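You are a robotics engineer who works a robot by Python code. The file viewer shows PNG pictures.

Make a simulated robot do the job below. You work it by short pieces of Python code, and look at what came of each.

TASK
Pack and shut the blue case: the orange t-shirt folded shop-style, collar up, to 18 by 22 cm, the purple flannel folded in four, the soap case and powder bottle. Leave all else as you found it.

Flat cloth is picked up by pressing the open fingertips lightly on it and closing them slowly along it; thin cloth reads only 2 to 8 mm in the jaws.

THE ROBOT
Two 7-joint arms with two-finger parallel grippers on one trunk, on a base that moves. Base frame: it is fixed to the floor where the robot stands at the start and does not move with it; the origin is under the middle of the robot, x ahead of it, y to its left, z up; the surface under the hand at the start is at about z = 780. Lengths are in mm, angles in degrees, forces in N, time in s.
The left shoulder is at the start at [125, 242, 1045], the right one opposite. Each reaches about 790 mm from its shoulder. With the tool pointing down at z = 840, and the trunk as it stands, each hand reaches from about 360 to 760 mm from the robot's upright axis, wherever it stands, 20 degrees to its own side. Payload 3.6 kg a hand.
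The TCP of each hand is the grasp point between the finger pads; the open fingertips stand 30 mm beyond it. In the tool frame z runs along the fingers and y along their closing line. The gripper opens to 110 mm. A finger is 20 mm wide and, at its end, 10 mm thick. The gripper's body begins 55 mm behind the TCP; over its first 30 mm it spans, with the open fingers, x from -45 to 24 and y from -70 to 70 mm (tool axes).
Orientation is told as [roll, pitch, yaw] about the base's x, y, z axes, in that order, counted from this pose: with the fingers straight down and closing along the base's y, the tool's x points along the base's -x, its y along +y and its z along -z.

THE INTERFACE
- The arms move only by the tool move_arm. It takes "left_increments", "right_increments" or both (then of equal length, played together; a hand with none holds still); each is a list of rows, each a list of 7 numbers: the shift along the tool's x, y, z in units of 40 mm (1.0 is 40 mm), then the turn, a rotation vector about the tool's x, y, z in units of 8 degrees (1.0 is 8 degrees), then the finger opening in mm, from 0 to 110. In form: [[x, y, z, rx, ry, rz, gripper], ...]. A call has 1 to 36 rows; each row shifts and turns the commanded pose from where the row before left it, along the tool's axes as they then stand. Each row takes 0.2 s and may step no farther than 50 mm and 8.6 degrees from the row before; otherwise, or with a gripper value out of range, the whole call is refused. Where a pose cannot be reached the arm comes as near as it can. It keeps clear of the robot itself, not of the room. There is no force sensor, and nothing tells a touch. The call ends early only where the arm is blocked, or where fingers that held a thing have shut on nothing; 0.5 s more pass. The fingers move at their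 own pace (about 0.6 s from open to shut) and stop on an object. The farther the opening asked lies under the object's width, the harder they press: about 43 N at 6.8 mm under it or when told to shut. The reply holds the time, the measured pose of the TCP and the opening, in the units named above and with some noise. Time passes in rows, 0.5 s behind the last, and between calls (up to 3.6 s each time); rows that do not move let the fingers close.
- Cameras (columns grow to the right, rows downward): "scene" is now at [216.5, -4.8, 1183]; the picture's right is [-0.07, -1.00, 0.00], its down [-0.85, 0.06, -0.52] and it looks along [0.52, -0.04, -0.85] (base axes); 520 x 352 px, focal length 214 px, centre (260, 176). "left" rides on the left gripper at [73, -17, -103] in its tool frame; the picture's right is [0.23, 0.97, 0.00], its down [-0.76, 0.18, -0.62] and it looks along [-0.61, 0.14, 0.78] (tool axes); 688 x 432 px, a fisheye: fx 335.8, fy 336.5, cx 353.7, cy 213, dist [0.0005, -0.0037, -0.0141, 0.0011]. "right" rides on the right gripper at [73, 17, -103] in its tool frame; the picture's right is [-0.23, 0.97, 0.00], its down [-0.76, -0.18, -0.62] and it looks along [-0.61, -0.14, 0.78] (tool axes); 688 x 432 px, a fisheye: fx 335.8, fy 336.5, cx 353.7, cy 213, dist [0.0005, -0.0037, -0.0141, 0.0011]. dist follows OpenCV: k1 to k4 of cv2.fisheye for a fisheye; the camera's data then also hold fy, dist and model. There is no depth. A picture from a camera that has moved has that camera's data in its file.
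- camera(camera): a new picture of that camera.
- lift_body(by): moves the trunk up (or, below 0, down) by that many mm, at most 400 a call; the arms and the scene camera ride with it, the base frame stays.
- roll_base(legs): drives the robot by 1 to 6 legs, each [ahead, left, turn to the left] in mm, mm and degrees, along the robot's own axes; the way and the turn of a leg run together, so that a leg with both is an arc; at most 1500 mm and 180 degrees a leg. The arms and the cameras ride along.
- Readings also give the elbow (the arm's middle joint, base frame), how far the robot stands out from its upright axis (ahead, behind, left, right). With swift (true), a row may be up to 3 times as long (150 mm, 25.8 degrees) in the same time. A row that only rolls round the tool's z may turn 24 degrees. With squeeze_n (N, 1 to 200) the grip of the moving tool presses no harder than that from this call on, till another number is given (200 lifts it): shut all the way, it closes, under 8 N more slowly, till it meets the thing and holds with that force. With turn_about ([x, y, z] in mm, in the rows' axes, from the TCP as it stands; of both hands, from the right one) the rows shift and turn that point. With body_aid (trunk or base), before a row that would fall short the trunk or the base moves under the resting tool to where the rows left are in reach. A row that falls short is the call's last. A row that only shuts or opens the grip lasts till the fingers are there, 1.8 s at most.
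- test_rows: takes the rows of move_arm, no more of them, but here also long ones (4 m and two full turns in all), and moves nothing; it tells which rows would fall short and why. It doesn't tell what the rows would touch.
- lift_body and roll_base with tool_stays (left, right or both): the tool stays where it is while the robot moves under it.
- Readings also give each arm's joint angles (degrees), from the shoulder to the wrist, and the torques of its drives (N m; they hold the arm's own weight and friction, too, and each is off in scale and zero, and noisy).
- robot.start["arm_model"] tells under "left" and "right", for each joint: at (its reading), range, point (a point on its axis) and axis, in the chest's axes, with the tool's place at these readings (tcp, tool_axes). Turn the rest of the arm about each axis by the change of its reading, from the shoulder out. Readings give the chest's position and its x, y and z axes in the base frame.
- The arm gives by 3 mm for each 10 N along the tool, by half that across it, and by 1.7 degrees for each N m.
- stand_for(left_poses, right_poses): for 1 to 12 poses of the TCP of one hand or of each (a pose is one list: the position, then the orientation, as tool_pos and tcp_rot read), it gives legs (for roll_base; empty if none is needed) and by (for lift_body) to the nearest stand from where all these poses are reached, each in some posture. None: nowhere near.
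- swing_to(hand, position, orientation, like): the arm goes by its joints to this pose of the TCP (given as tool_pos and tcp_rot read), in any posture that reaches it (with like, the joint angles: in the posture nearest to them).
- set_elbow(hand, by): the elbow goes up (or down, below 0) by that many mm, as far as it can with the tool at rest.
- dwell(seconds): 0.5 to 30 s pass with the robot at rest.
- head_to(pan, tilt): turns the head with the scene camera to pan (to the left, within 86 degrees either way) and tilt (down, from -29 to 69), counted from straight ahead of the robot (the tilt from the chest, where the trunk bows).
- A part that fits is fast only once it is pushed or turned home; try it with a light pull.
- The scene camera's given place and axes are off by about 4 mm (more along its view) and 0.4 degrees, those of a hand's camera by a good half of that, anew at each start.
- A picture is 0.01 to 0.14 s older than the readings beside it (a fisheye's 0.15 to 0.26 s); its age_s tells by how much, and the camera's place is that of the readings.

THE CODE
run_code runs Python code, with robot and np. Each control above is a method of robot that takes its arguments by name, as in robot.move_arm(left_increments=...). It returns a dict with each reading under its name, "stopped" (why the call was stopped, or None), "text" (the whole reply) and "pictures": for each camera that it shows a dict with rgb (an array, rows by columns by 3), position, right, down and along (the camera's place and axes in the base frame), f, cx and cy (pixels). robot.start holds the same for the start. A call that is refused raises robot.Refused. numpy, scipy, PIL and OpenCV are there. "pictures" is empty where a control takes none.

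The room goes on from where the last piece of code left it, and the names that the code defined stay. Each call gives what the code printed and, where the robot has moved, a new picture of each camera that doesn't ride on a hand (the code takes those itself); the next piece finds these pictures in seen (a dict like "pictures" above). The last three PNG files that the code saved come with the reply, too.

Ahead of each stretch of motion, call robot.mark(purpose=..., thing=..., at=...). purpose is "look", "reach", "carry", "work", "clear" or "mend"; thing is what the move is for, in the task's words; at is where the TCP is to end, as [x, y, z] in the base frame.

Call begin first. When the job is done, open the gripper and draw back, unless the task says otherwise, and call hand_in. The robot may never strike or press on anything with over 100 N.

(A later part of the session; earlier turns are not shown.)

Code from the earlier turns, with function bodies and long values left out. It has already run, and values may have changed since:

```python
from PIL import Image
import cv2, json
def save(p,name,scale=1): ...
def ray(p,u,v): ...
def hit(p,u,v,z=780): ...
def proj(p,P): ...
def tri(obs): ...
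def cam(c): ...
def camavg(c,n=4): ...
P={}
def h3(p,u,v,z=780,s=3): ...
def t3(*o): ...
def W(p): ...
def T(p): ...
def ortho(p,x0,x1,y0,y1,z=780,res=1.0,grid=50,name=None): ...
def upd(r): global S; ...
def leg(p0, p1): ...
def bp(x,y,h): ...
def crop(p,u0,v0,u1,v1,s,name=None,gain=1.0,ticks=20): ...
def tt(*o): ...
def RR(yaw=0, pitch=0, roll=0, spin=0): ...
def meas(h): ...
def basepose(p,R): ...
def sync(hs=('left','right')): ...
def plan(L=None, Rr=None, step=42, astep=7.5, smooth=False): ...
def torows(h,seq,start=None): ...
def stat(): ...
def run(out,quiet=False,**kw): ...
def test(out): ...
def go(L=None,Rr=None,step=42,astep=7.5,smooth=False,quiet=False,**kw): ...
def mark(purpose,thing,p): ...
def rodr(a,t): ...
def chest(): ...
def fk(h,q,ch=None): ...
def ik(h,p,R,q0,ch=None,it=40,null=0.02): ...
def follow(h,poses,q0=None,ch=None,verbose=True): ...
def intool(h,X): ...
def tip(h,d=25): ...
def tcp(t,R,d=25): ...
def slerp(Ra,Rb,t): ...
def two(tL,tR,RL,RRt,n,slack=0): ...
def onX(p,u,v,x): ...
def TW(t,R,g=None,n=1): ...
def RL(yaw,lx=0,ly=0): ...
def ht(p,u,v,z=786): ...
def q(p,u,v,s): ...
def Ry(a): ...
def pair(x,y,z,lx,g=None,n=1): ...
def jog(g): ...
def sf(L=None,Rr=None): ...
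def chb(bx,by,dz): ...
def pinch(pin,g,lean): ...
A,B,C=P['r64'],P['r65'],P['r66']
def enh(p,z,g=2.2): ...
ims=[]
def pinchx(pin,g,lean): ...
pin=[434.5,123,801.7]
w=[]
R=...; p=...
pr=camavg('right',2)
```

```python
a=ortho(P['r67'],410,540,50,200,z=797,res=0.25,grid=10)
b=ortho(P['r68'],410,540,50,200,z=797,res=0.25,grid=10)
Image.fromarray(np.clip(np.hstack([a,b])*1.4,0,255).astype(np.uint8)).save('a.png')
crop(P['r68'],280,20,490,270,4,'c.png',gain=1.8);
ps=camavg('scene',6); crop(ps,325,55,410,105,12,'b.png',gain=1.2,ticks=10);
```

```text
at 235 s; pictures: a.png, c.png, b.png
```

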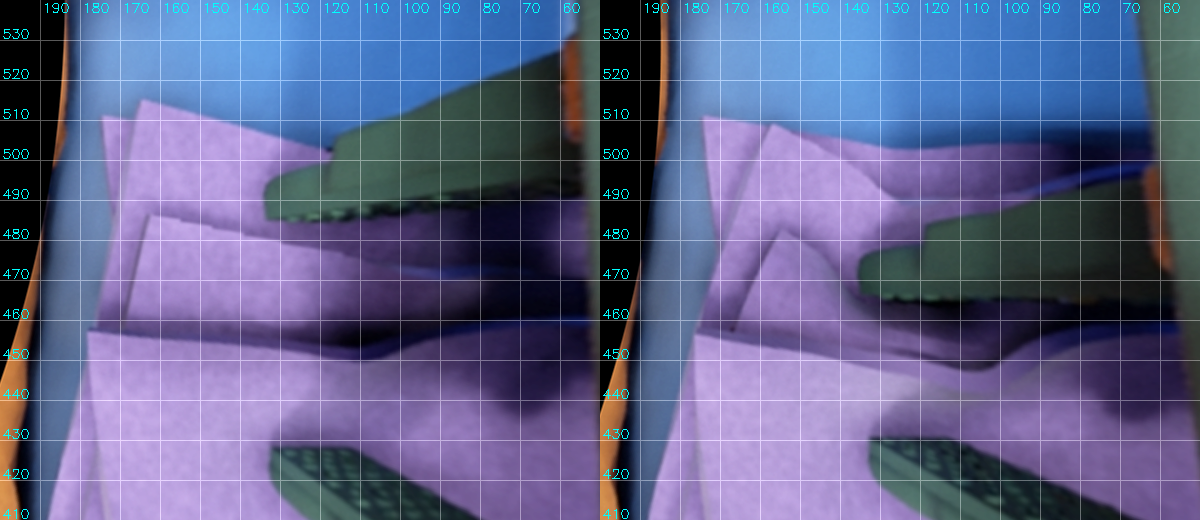

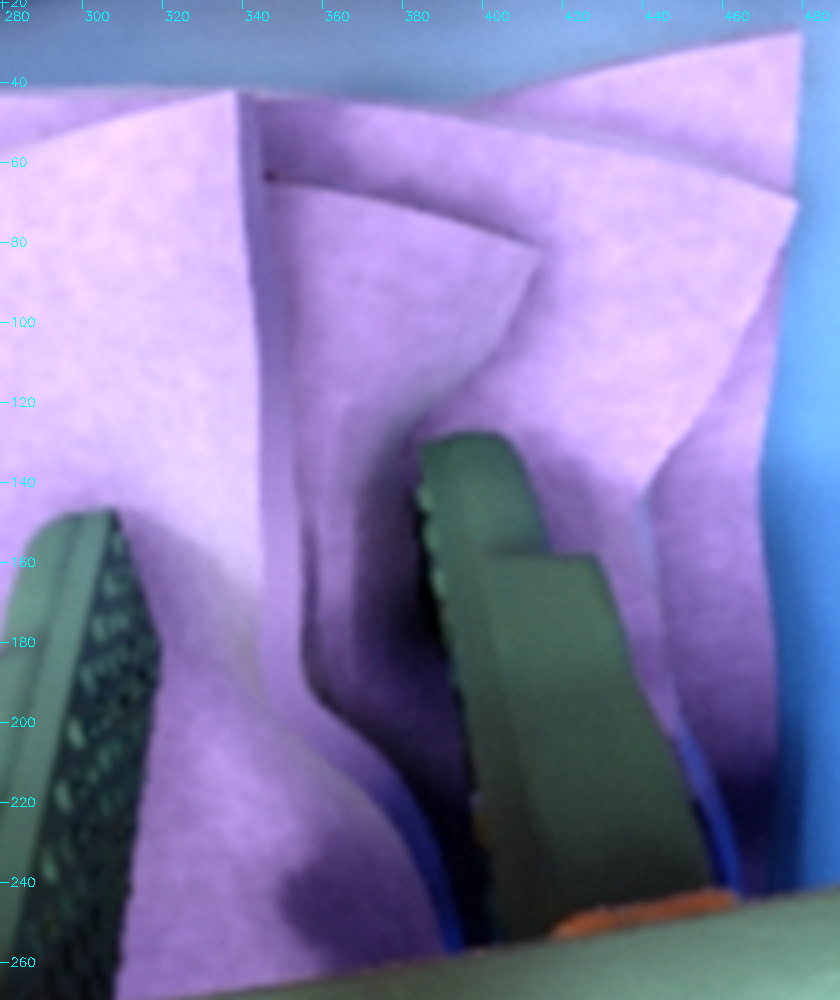

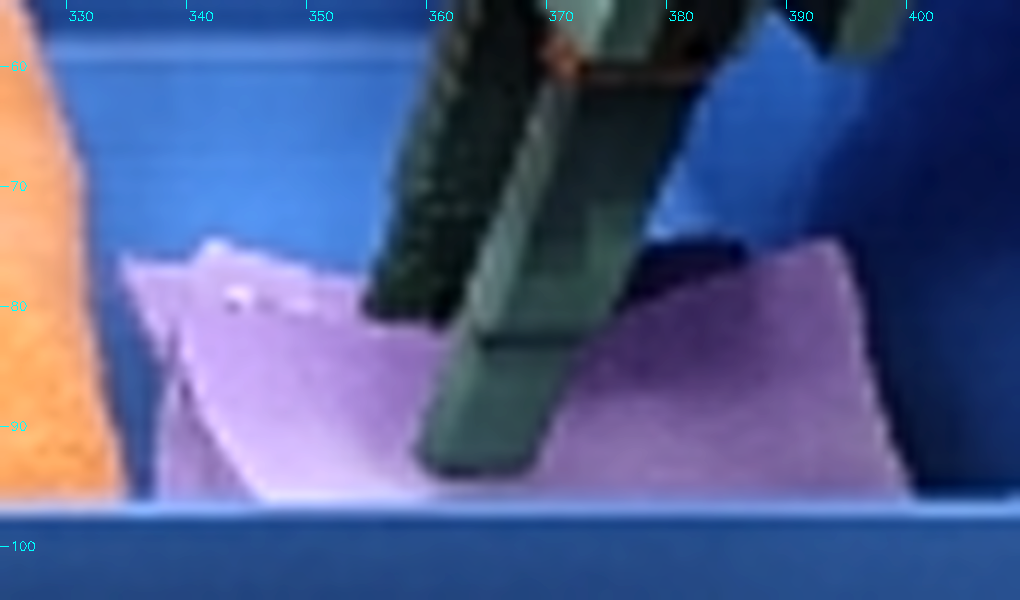

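```python
def pinz(x,zi,zo,g,y=123):
    l=np.degrees(np.arcsin((zi-zo)/g)); return pinchx([x,y,zi],g,l)
w=[]
for g,zi,zo in [(41,801.7,797.3),(47,801.5,797.3),(47,800.5,794.7)]:
    p,R=pinz(434.5,zi,zo,g); w.append((p,R,g,1))
run(plan(None,w))
pr=camavg('right',2); P['r69']=pr
a=ortho(pr,410,540,50,200,z=797,res=0.25,grid=10); Image.fromarray(np.clip(a*1.4,0,255).astype(np.uint8)).save('a.png')
crop(pr,280,20,490,270,4,'c.png',gain=1.8);
```

```text
left [320.5 707.9 891.3] err [-0.3 -0.7 -0.2] 0.0 gap 79.8 q [106.0, 67.4, -62.5, 110.9, 128.2, -124.0, -50.8] elb [ 57. 873. 970.]
right [460.4 123.  828.1] err [-1.1 -0.   0.7] 0.1 gap 46.8 q [126.2, 20.0, -114.0, 47.9, -100.9, 111.1, -102.0] elb [ 210.   30. 1033.]
t 236.1 chest [-105.  353.  981.] trunk [-93.0, 670.0]
at 236 s; pictures: scene, a.png, c.png
```

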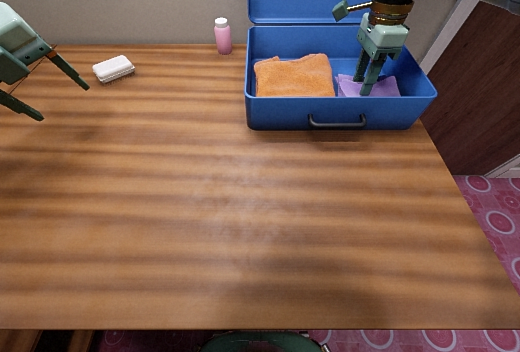

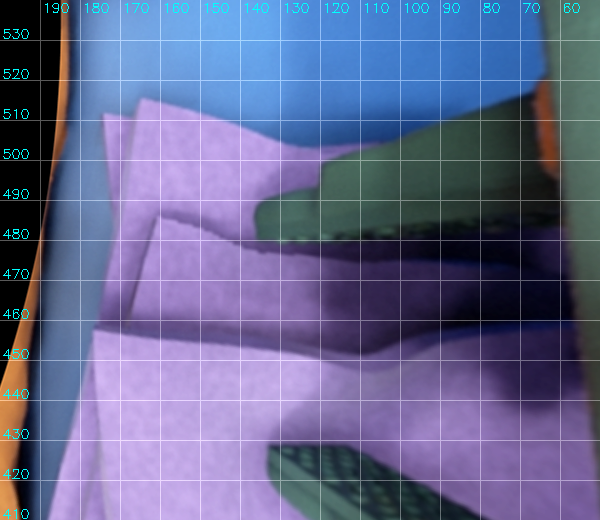

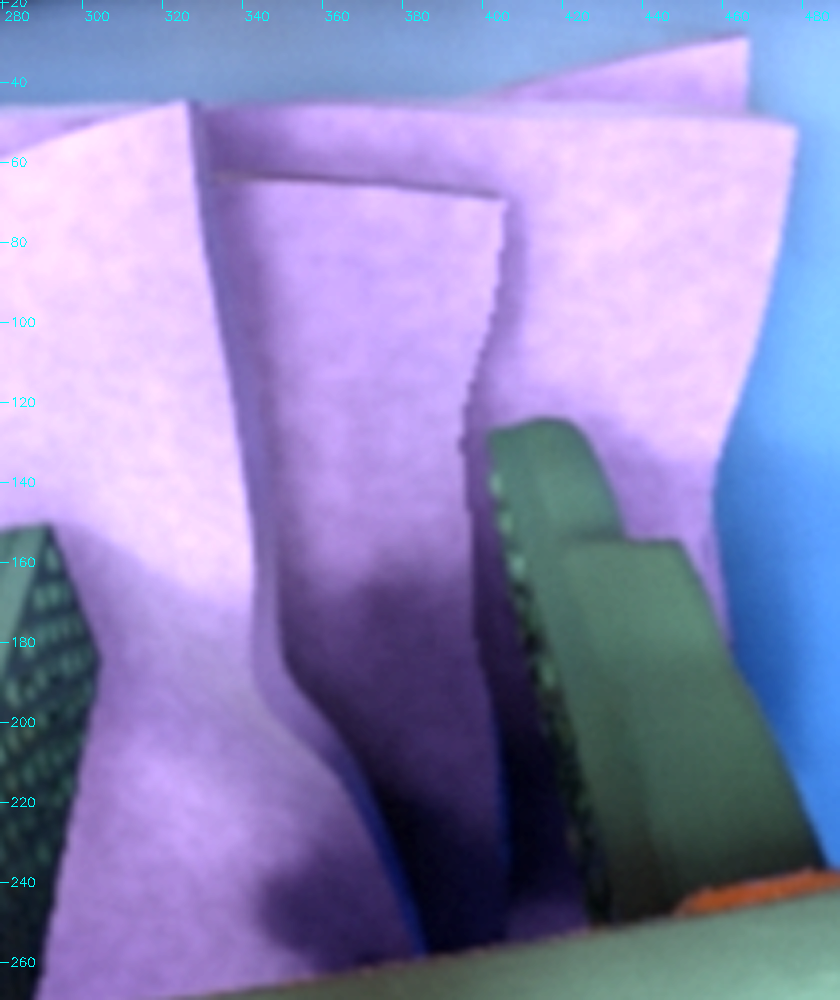

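```python
w=[]
for g,gc,zi,zo in [(41,42,800.5,795.0),(39,42,800.7,798),(36,37,801,802.5)]:
    p,R=pinz(434.5,zi,zo,g); w.append((p,R,gc,1))
o=plan(None,w); print([x[2] for x in o['right']])
run(o)
pr=camavg('right',2); P['r70']=pr
a=ortho(pr,410,540,50,200,z=797,res=0.25,grid=10); Image.fromarray(np.clip(a*1.4,0,255).astype(np.uint8)).save('a.png')
crop(pr,280,20,490,270,4,'c.png',gain=1.8);
```

```text
[42.0, 42, 37.0]
left [320.5 707.6 891.5] err [-0.3 -1.   0. ] 0.0 gap 79.8 q [106.0, 67.4, -62.4, 110.9, 128.2, -124.0, -50.8] elb [ 57. 873. 970.]
right [450.6 122.4 832.7] err [-0.6 -0.6  1. ] 0.1 gap 35.7 q [128.4, 29.6, -109.9, 67.5, -104.5, 99.2, -85.5] elb [ 191.  -19. 1042.]
t 237.0 chest [-105.  353.  981.] trunk [-93.0, 670.0]
at 237 s; pictures: scene, a.png, c.png
```

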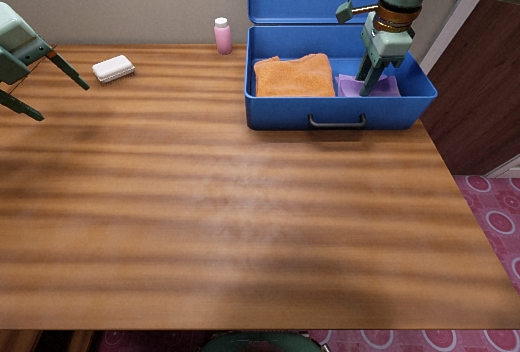

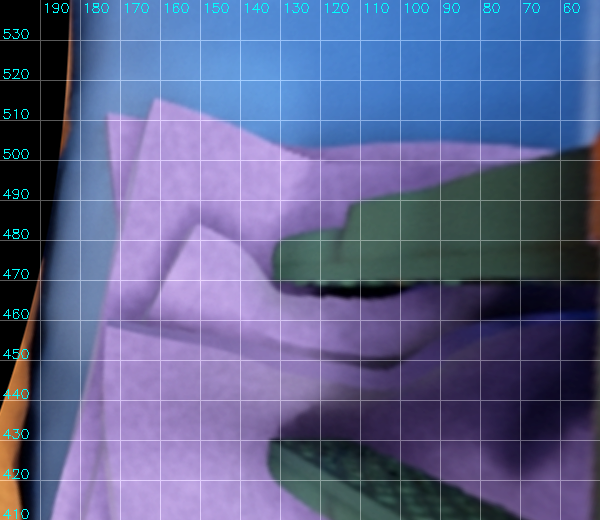

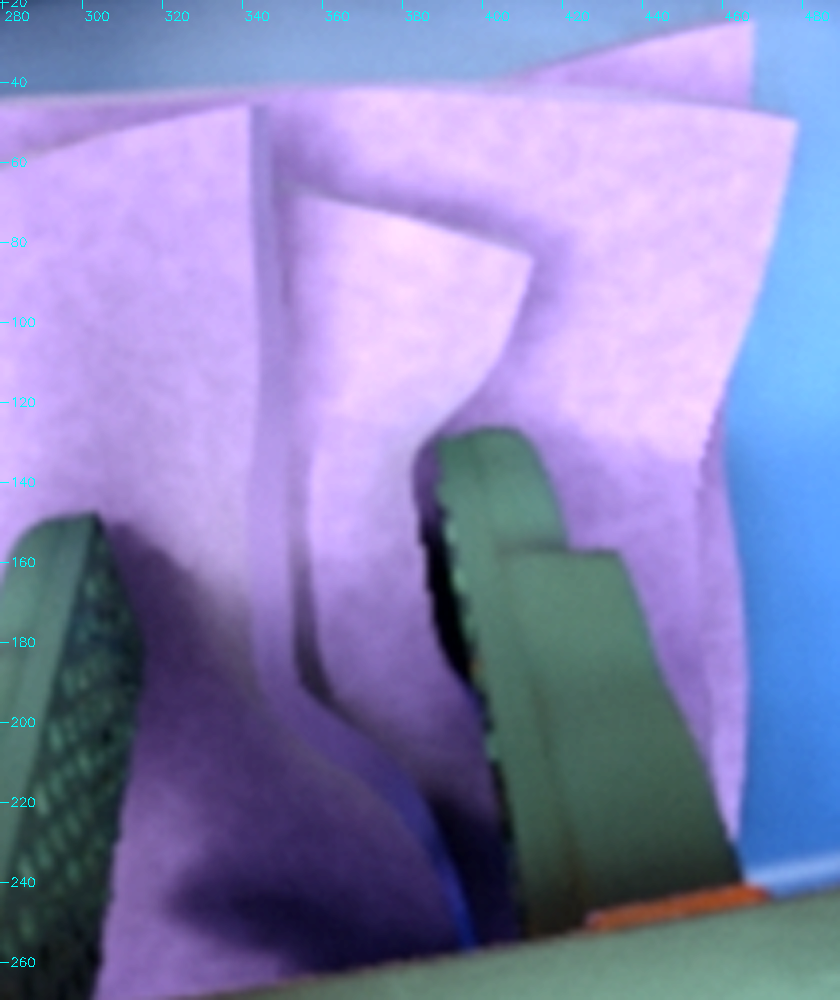

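```python
w=[]
for g,gc in [(29,30),(22,23),(15,16),(8,0),(8,0)]:
    p,R=pinchx([434.5,123,801],g,-2.4); w.append((p,R,gc,1))
o=plan(None,w); print([x[2] for x in o['right']])
run(o)
pr=camavg('right',2); P['r71']=pr; save(pr,'r.png',2)
crop(pr,240,20,490,270,4,'c.png',gain=1.8);
```

```text
[30.0, 23.0, 16.0, 0, 0]
left [320.8 707.8 891.3] err [ 0.  -0.8 -0.2] 0.0 gap 79.8 q [106.0, 67.4, -62.5, 110.9, 128.2, -124.0, -50.8] elb [ 57. 873. 970.]
right [436.9 122.8 831.8] err [-0.4 -0.2  0.7] 0.1 gap 7.5 q [129.2, 32.1, -109.7, 73.0, -105.2, 98.6, -82.3] elb [ 184.  -31. 1044.]
t 238.1 chest [-104.  353.  981.] trunk [-93.0, 670.0]
at 238 s; pictures: scene, r.png, c.png
```

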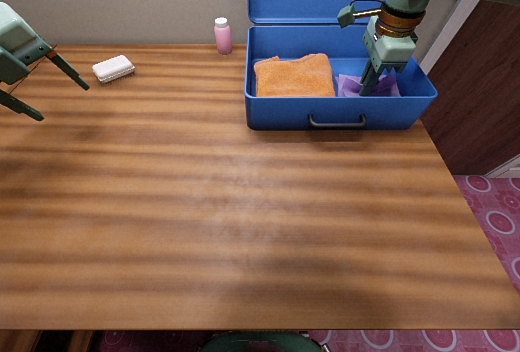

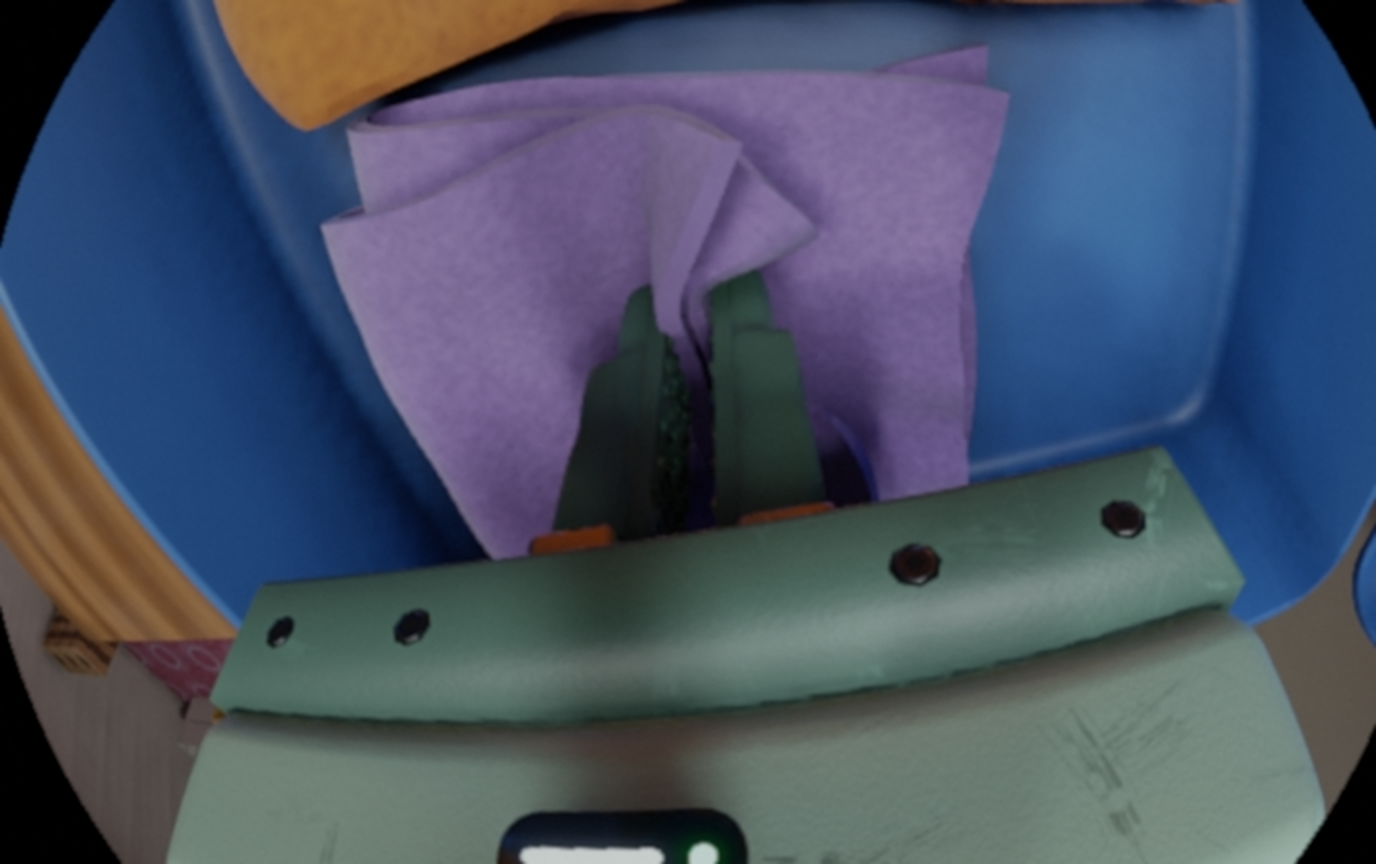

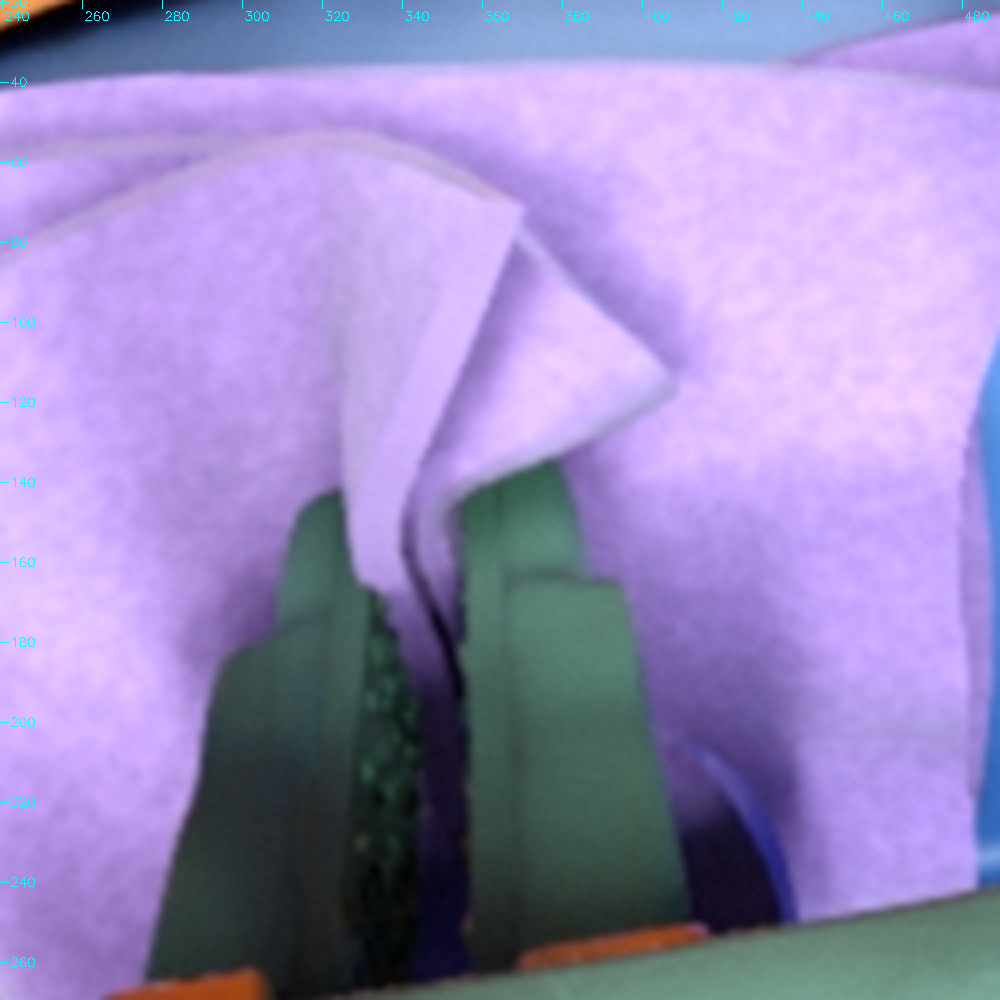

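```python
def TT(t,R,g=None,n=1): return (np.array(t,float)-30*R[:,2],R,g,n)
Rv=RL(-90,0,0)
mark('mend','purple flannel',[473,123,832])
w=[TT([432,123,826],RL(-90,2,0),0),TT([414,123,860],RL(-90,3,0),0),TT([396,123,890],RL(-90,3,0),0),TT([394,123,908],RL(-90,3,0),0),TT([415,123,900],RL(-90,1,0),0),TT([440,123,880],RL(-90,-2,0),0)]
o=plan(None,w); r=test(o); assert 'every row' in r['text']
run(o)
pr=camavg('right',2); P['r72']=pr; save(pr,'r.png',2)
a=ortho(pr,320,620,10,240,z=795,res=0.4,grid=20,name='o1.png')
```

```text
every row is in reach
left [321.1 707.7 891. ] err [ 0.3 -0.9 -0.5] 0.0 gap 79.8 q [106.0, 67.4, -62.5, 110.9, 128.2, -124.0, -50.8] elb [ 57. 873. 970.]
right [440.4 122.6 909.7] err [-0.6 -0.4 -0.3] 0.3 gap 7.5 q [136.9, 26.2, -112.5, 61.0, -101.9, 113.0, -96.4] elb [ 184.   -2. 1083.]
t 239.9 chest [-104.  353.  981.] trunk [-93.0, 670.0]
at 240 s; pictures: scene, r.png, o1.png
```

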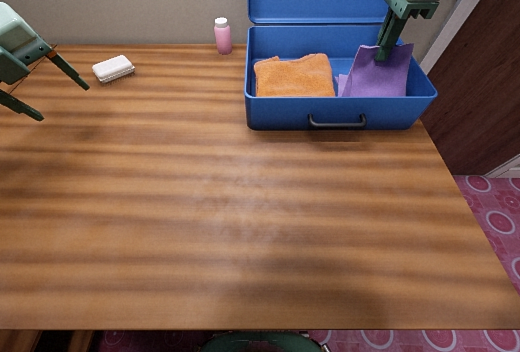

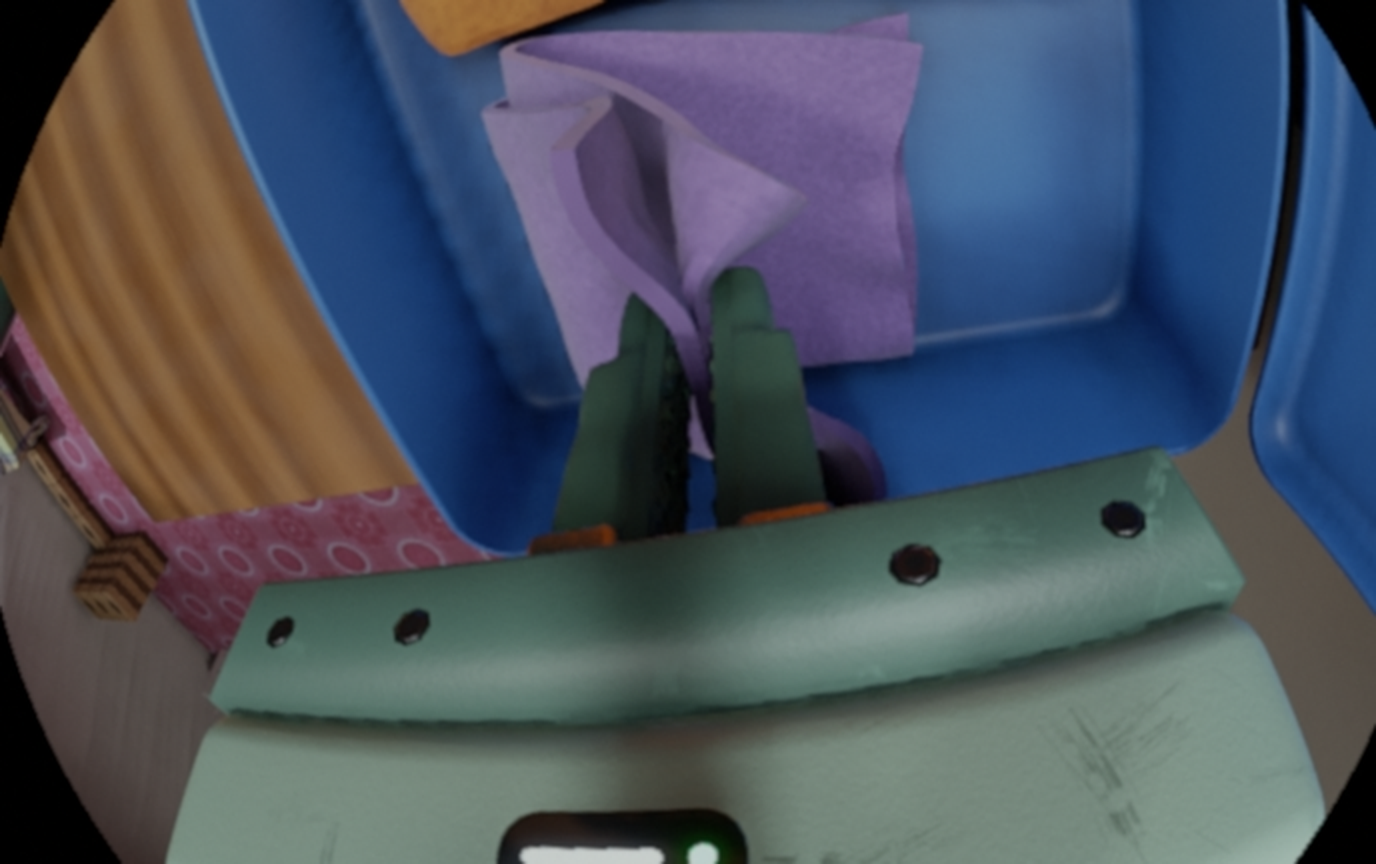

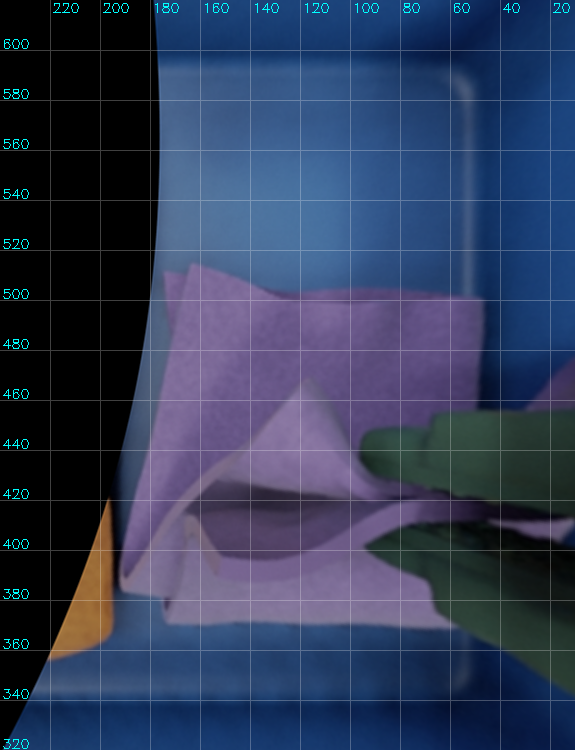

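```python
w=[TT([460,123,856],RL(-90,-3,0),0),TT([473,123,829],RL(-90,-4,0),0),TT([476,123,809],RL(-90,-5,0),0)]
o=plan(None,w); r=test(o); assert 'every row' in r['text']
run(o)
pr=camavg('right',2); P['r73']=pr; save(pr,'r.png',2)
a=ortho(pr,320,620,10,240,z=797,res=0.4,grid=20,name='o1.png')
```

```text
every row is in reach
left [320.7 707.6 891.5] err [-0.1 -0.9  0. ] 0.0 gap 79.8 q [106.0, 67.4, -62.5, 110.9, 128.2, -124.0, -50.8] elb [ 58. 873. 971.]
right [478.3 122.4 839.1] err [-0.4 -0.6  0.2] 0.1 gap 7.5 q [126.0, 16.6, -114.5, 40.4, -100.9, 111.6, -106.0] elb [ 214.   47. 1033.]
t 241.4 chest [-105.  353.  981.] trunk [-93.0, 670.0]
at 241 s; pictures: scene, r.png, o1.png
```

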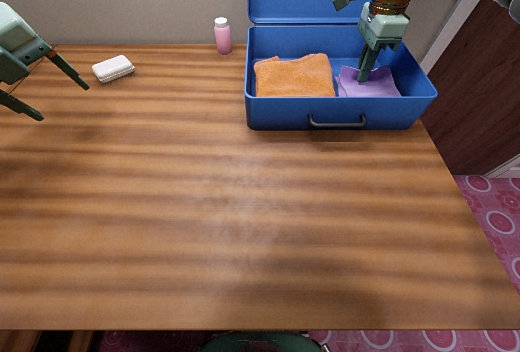

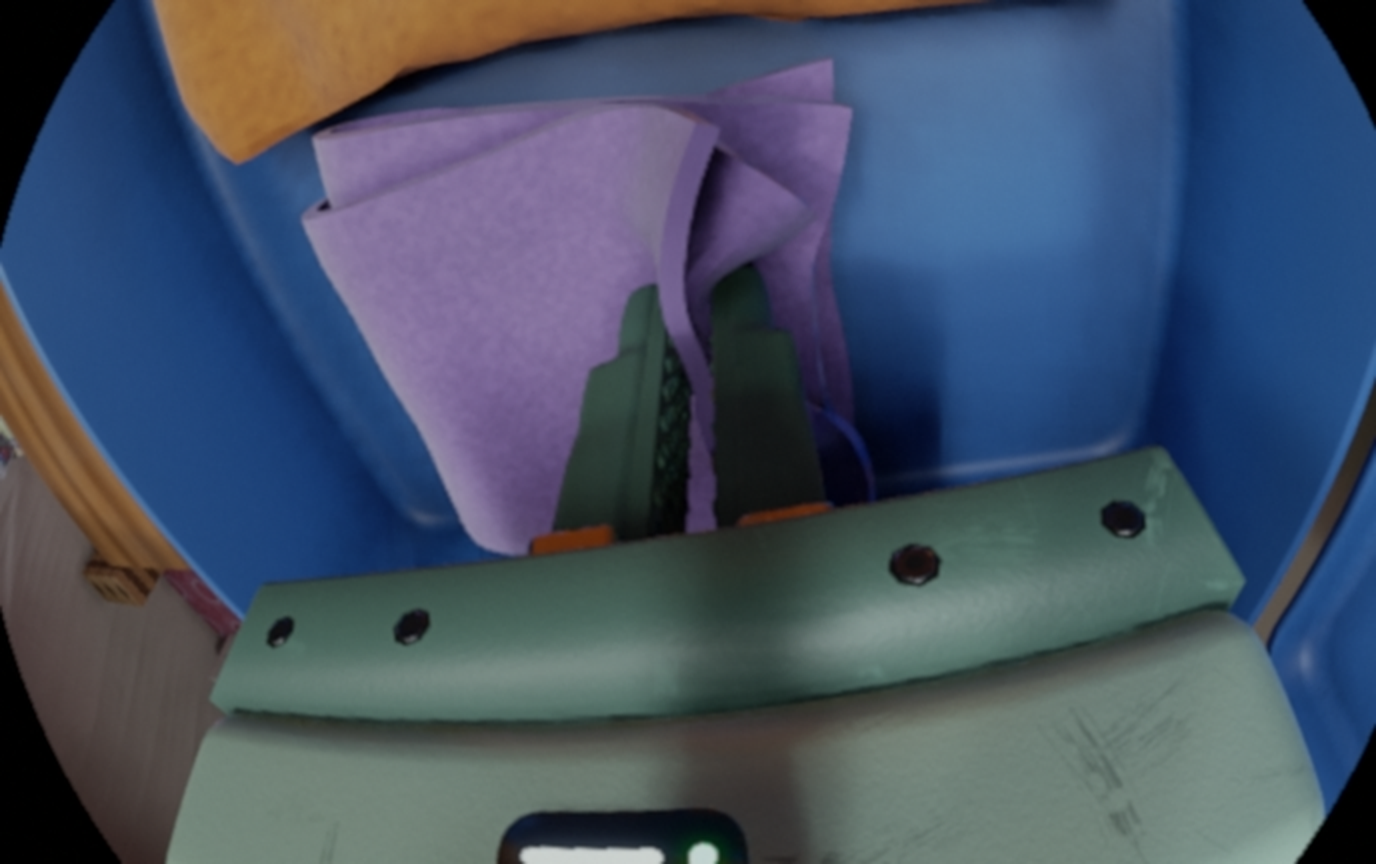

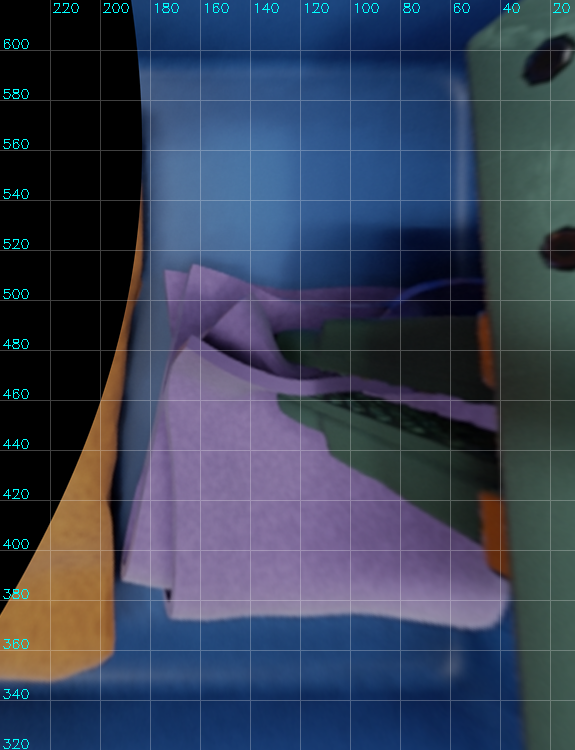

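```python
mark('clear','purple flannel',[440,115,925])
w=[TT([482,123,809],RL(-90,-3,0),20),TT([490,123,810],RL(-90,0,0),36),TT([497,123,812],RL(-90,3,0),50),TT([497,123,835],RL(-90,5,0),52),TT([475,120,870],RL(-90,10,0),52),TT([448,115,896],RL(-90,15,0),52)]
o=plan(None,w); r=test(o); assert 'every row' in r['text']
run(o)
pr=camavg('right',3); P['r74']=pr; save(pr,'r.png',2)
a=ortho(pr,320,620,10,240,z=802,res=0.4,grid=20,name='o1.png')
ps=camavg('scene',4); P['s74']=ps
crop(ps,240,20,440,135,5,'c.png',gain=1.2);
```

```text
every row is in reach
left [320.8 708.2 890.7] err [ 0.1 -0.4 -0.8] 0.1 gap 79.8 q [106.0, 67.4, -62.5, 110.9, 128.2, -123.9, -50.8] elb [ 57. 873. 970.]
right [439.9 115.4 925.2] err [-0.4  0.4  0.2] 0.3 gap 53.1 q [139.8, 36.7, -108.2, 80.9, -108.5, 97.1, -77.7] elb [ 155.  -52. 1087.]
t 243.3 chest [-104.  353.  981.] trunk [-93.0, 670.0]
at 243 s; pictures: scene, r.png, o1.png, c.png
```

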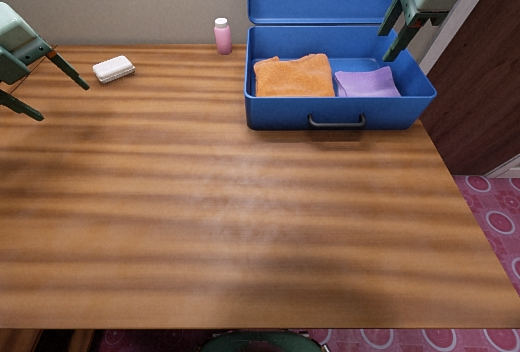

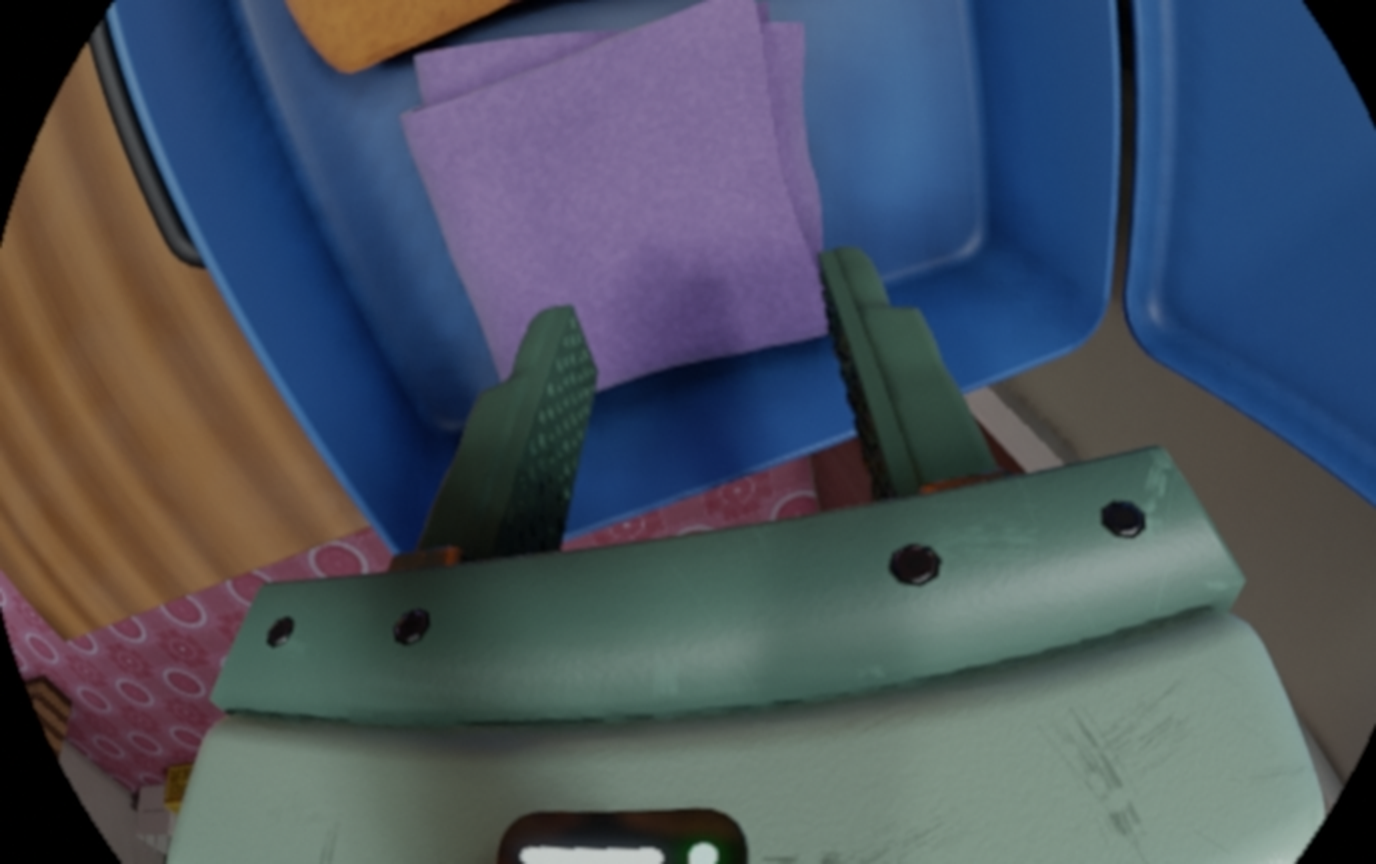

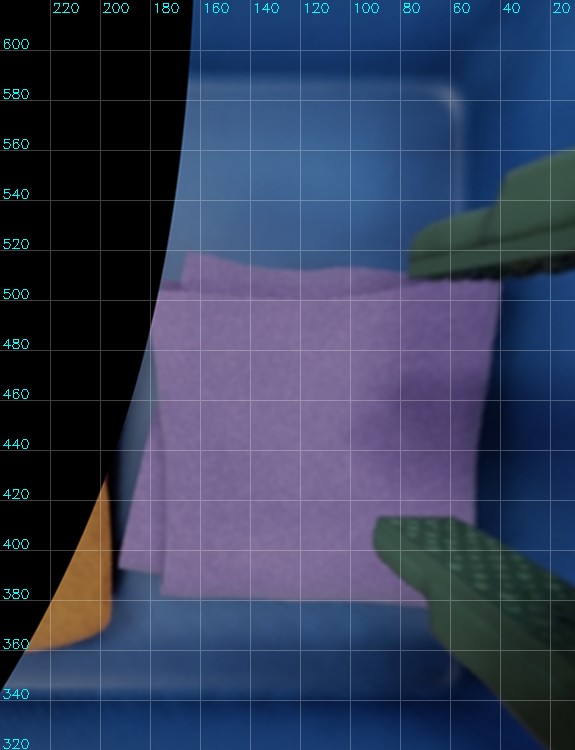

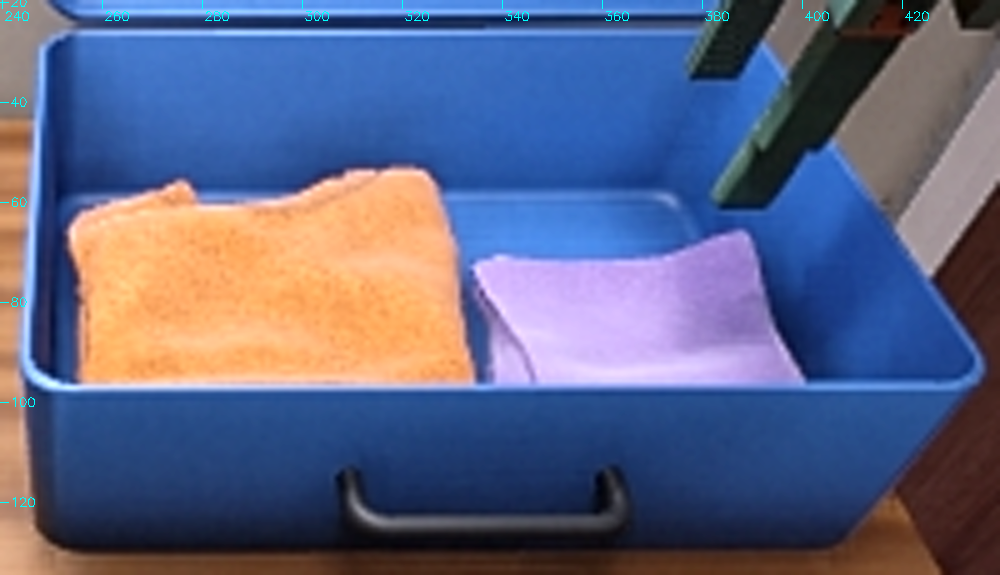

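```python
ps=camavg('scene',10); P['s75']=ps
a=crop(ps,85,45,145,95,12,None,gain=1.0,ticks=10); b=crop(ps,205,10,245,60,12,None,gain=1.0,ticks=10)
Image.fromarray(np.hstack([a,b])).save('c.png')
ims=[P[k]['rgb'] for k in ['s0','s1','s2','s3']]
Image.fromarray(np.vstack([np.hstack(ims[:2]),np.hstack(ims[2:])])).resize((1560,1056),Image.LANCZOS).save('a.png')
```

```text
at 243 s; pictures: c.png, a.png
```

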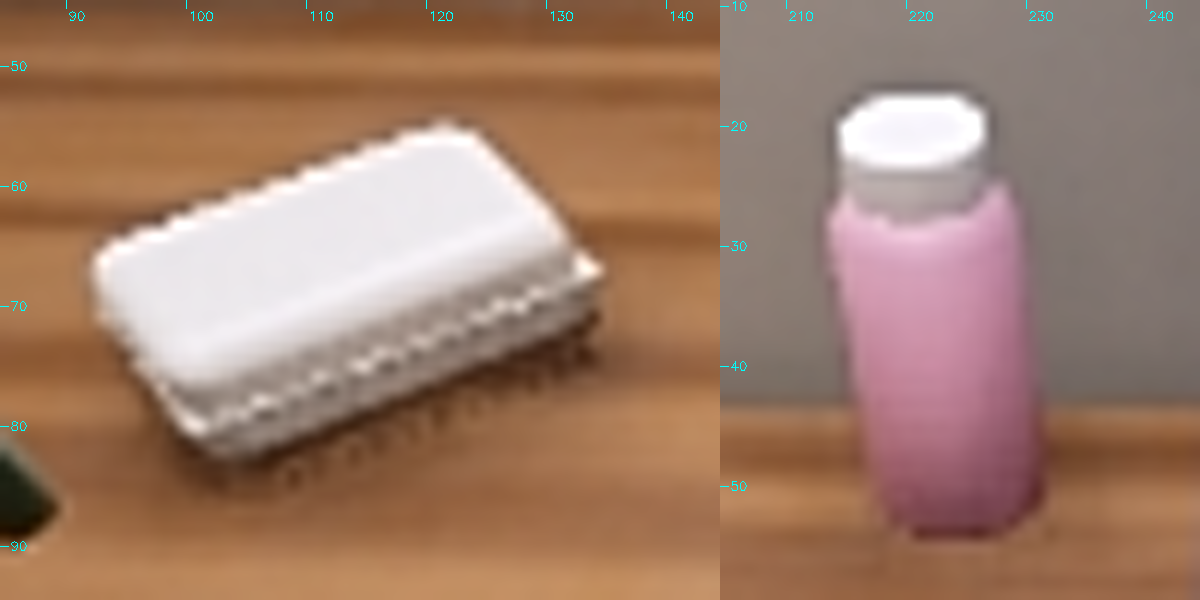

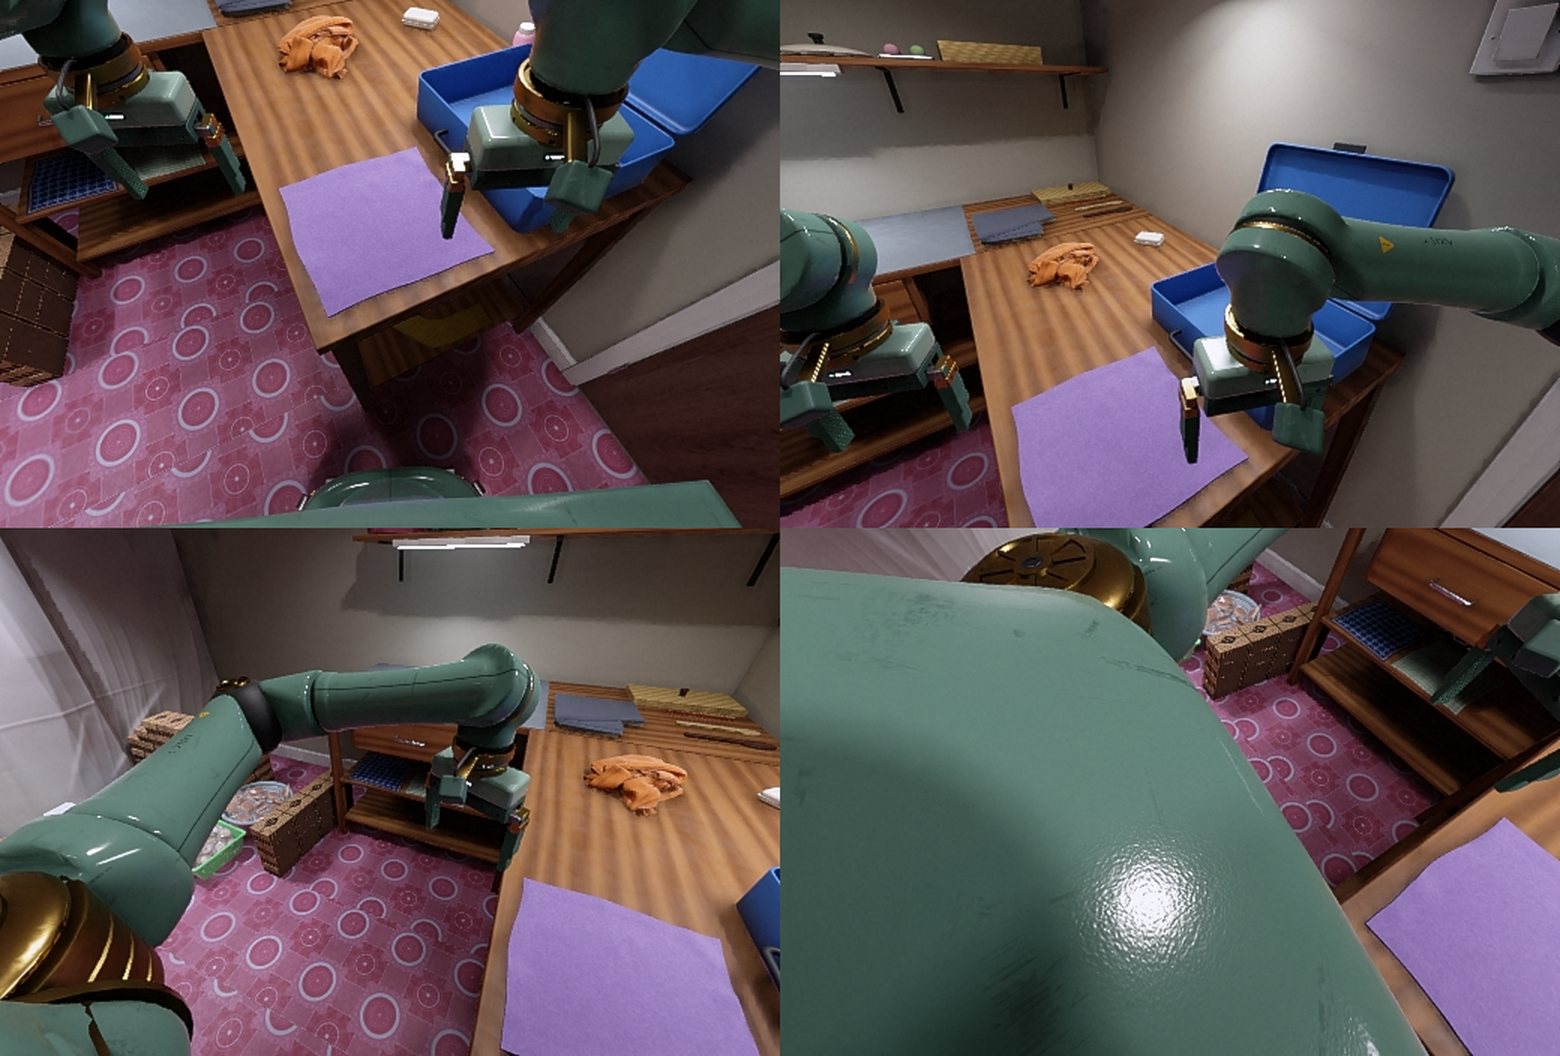

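```python
ps=P['s75']
for z in (803,808,813):
    print(z,[ht(ps,u,v,z)[:2] for u,v in [(91.5,66),(122,54),(131.5,63),(100,76)]])
print('band',[ht(ps,u,v,795)[:2] for u,v in [(101,80.5),(134.5,67)]],'bottom',[ht(ps,u,v,784)[:2] for u,v in [(103,83),(133.5,71.5)]])
a=ortho(ps,470,640,640,820,z=808,res=0.3,grid=20,name='o1.png')
print('bottle foot',ht(ps,224,54.3,783),'cap',[ht(ps,220.5,20.3,z) for z in (850,860,870)])
crop(P['l64'],600,110,688,190,8,'c.png',ticks=10)
crop(P['s64'],205,20,245,70,12,'b.png',ticks=10);
```

```text
803 [array([533.1, 774.7]), array([588.3, 717.2]), array([546.3, 678.7]), array([491.2, 736.8])]
808 [array([524.7, 767.8]), array([579. , 711.3]), array([537.7, 673.4]), array([483.5, 730.6])]
813 [array([516.2, 760.9]), array([569.7, 705.3]), array([529. , 668.1]), array([475.7, 724.3])]
band [array([485.5, 737.2]), array([542.1, 673.8])] bottom [array([491.7, 741.6]), array([540.2, 681.3])]
bottle foot [623.9 453.7 783. ] cap [array([664.4, 457. , 850. ]), array([639.4, 453. , 860. ]), array([614.5, 449. , 870. ])]
at 243 s; pictures: o1.png, c.png, b.png
```

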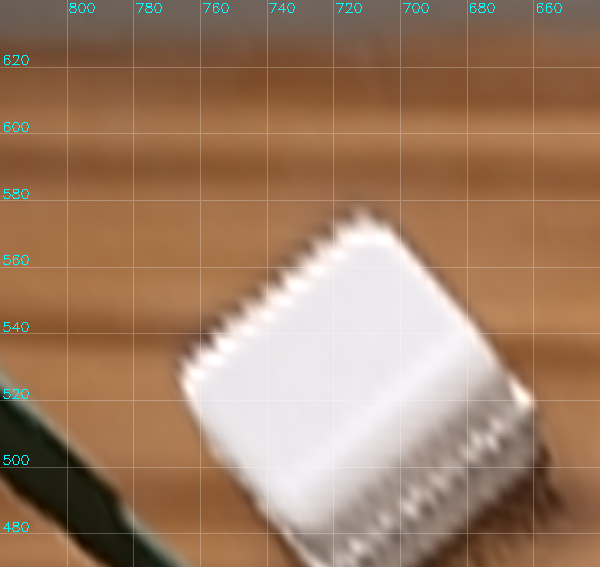

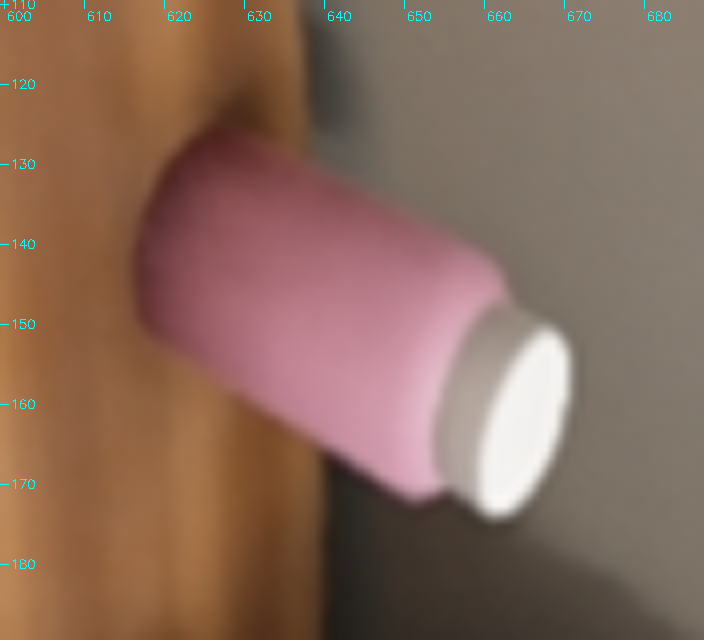

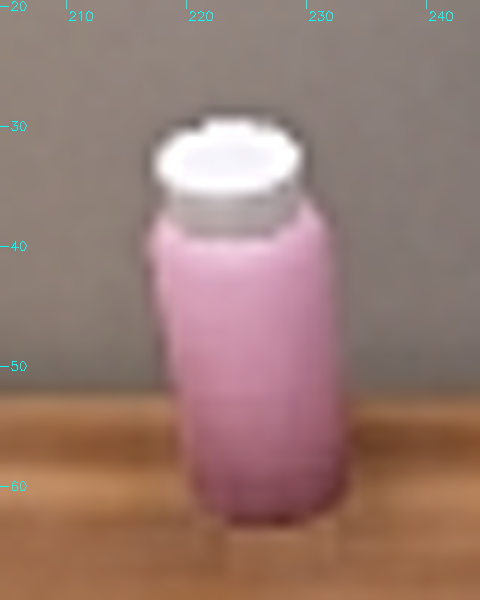

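```python
A_s=41.8; Ls=50
Rs=RR(A_s,Ls,0,-180); print(np.round(Rs,2))
cs=np.array([532,721.]); us=np.array([np.cos(np.radians(A_s)),np.sin(np.radians(A_s))])
tg=np.r_[cs+8.5*us,793.5]
pre=TT(tg-75*Rs[:,2]+[0,0,8],Rs,110)
Rpark=RL(-90,20,0)
follow('left',[pre,TT(tg,Rs)]); follow('right',[([240,60,960],Rpark)])
mark('reach','soap case',TT(tg,Rs)[0])
o=plan([pre],[([240,60,965],Rpark,60)],step=40,astep=7.5); print(len(o['left'])); r=test(o); assert 'every row' in r['text']
run(o)
pl=camavg('left',3); P['l76']=pl; save(pl,'l.png',2)
a=ortho(pl,460,610,650,800,z=797,res=0.25,grid=20,name='o1.png')
```

```text
[[ 0.48  0.67  0.57]
 [ 0.43 -0.75  0.51]
 [ 0.77  0.   -0.64]]
left [478. 673. 869.] err 0.0 [ 102.   40.  -71.   93.   74. -123.  -55.] elb [167. 774. 934.]
left [521. 711. 813.] err 0.0 [  95.   38.  -67.   79.   58. -105.  -70.] elb [167. 764. 902.]
right [240.  60. 960.] err 0.0 [ 147.   70.  -93.  129. -119.  117.  -70.] elb [  26. -171. 1049.]
6
every row is in reach
left [477.5 673.2 868.6] err [-0.8  0.1 -0.4] 0.4 gap 110.1 q [102.9, 40.4, -71.7, 92.9, 75.4, -123.7, -54.8] elb [168. 776. 936.]
right [239.3  60.1 964.8] err [-0.7  0.1 -0.2] 0.2 gap 60.0 q [153.0, 69.5, -97.4, 128.2, -116.2, 116.1, -69.7] elb [  22. -171. 1057.]
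t 245.0 chest [-103.  353.  979.] trunk [-93.0, 670.0]
at 245 s; pictures: scene, l.png, o1.png
```

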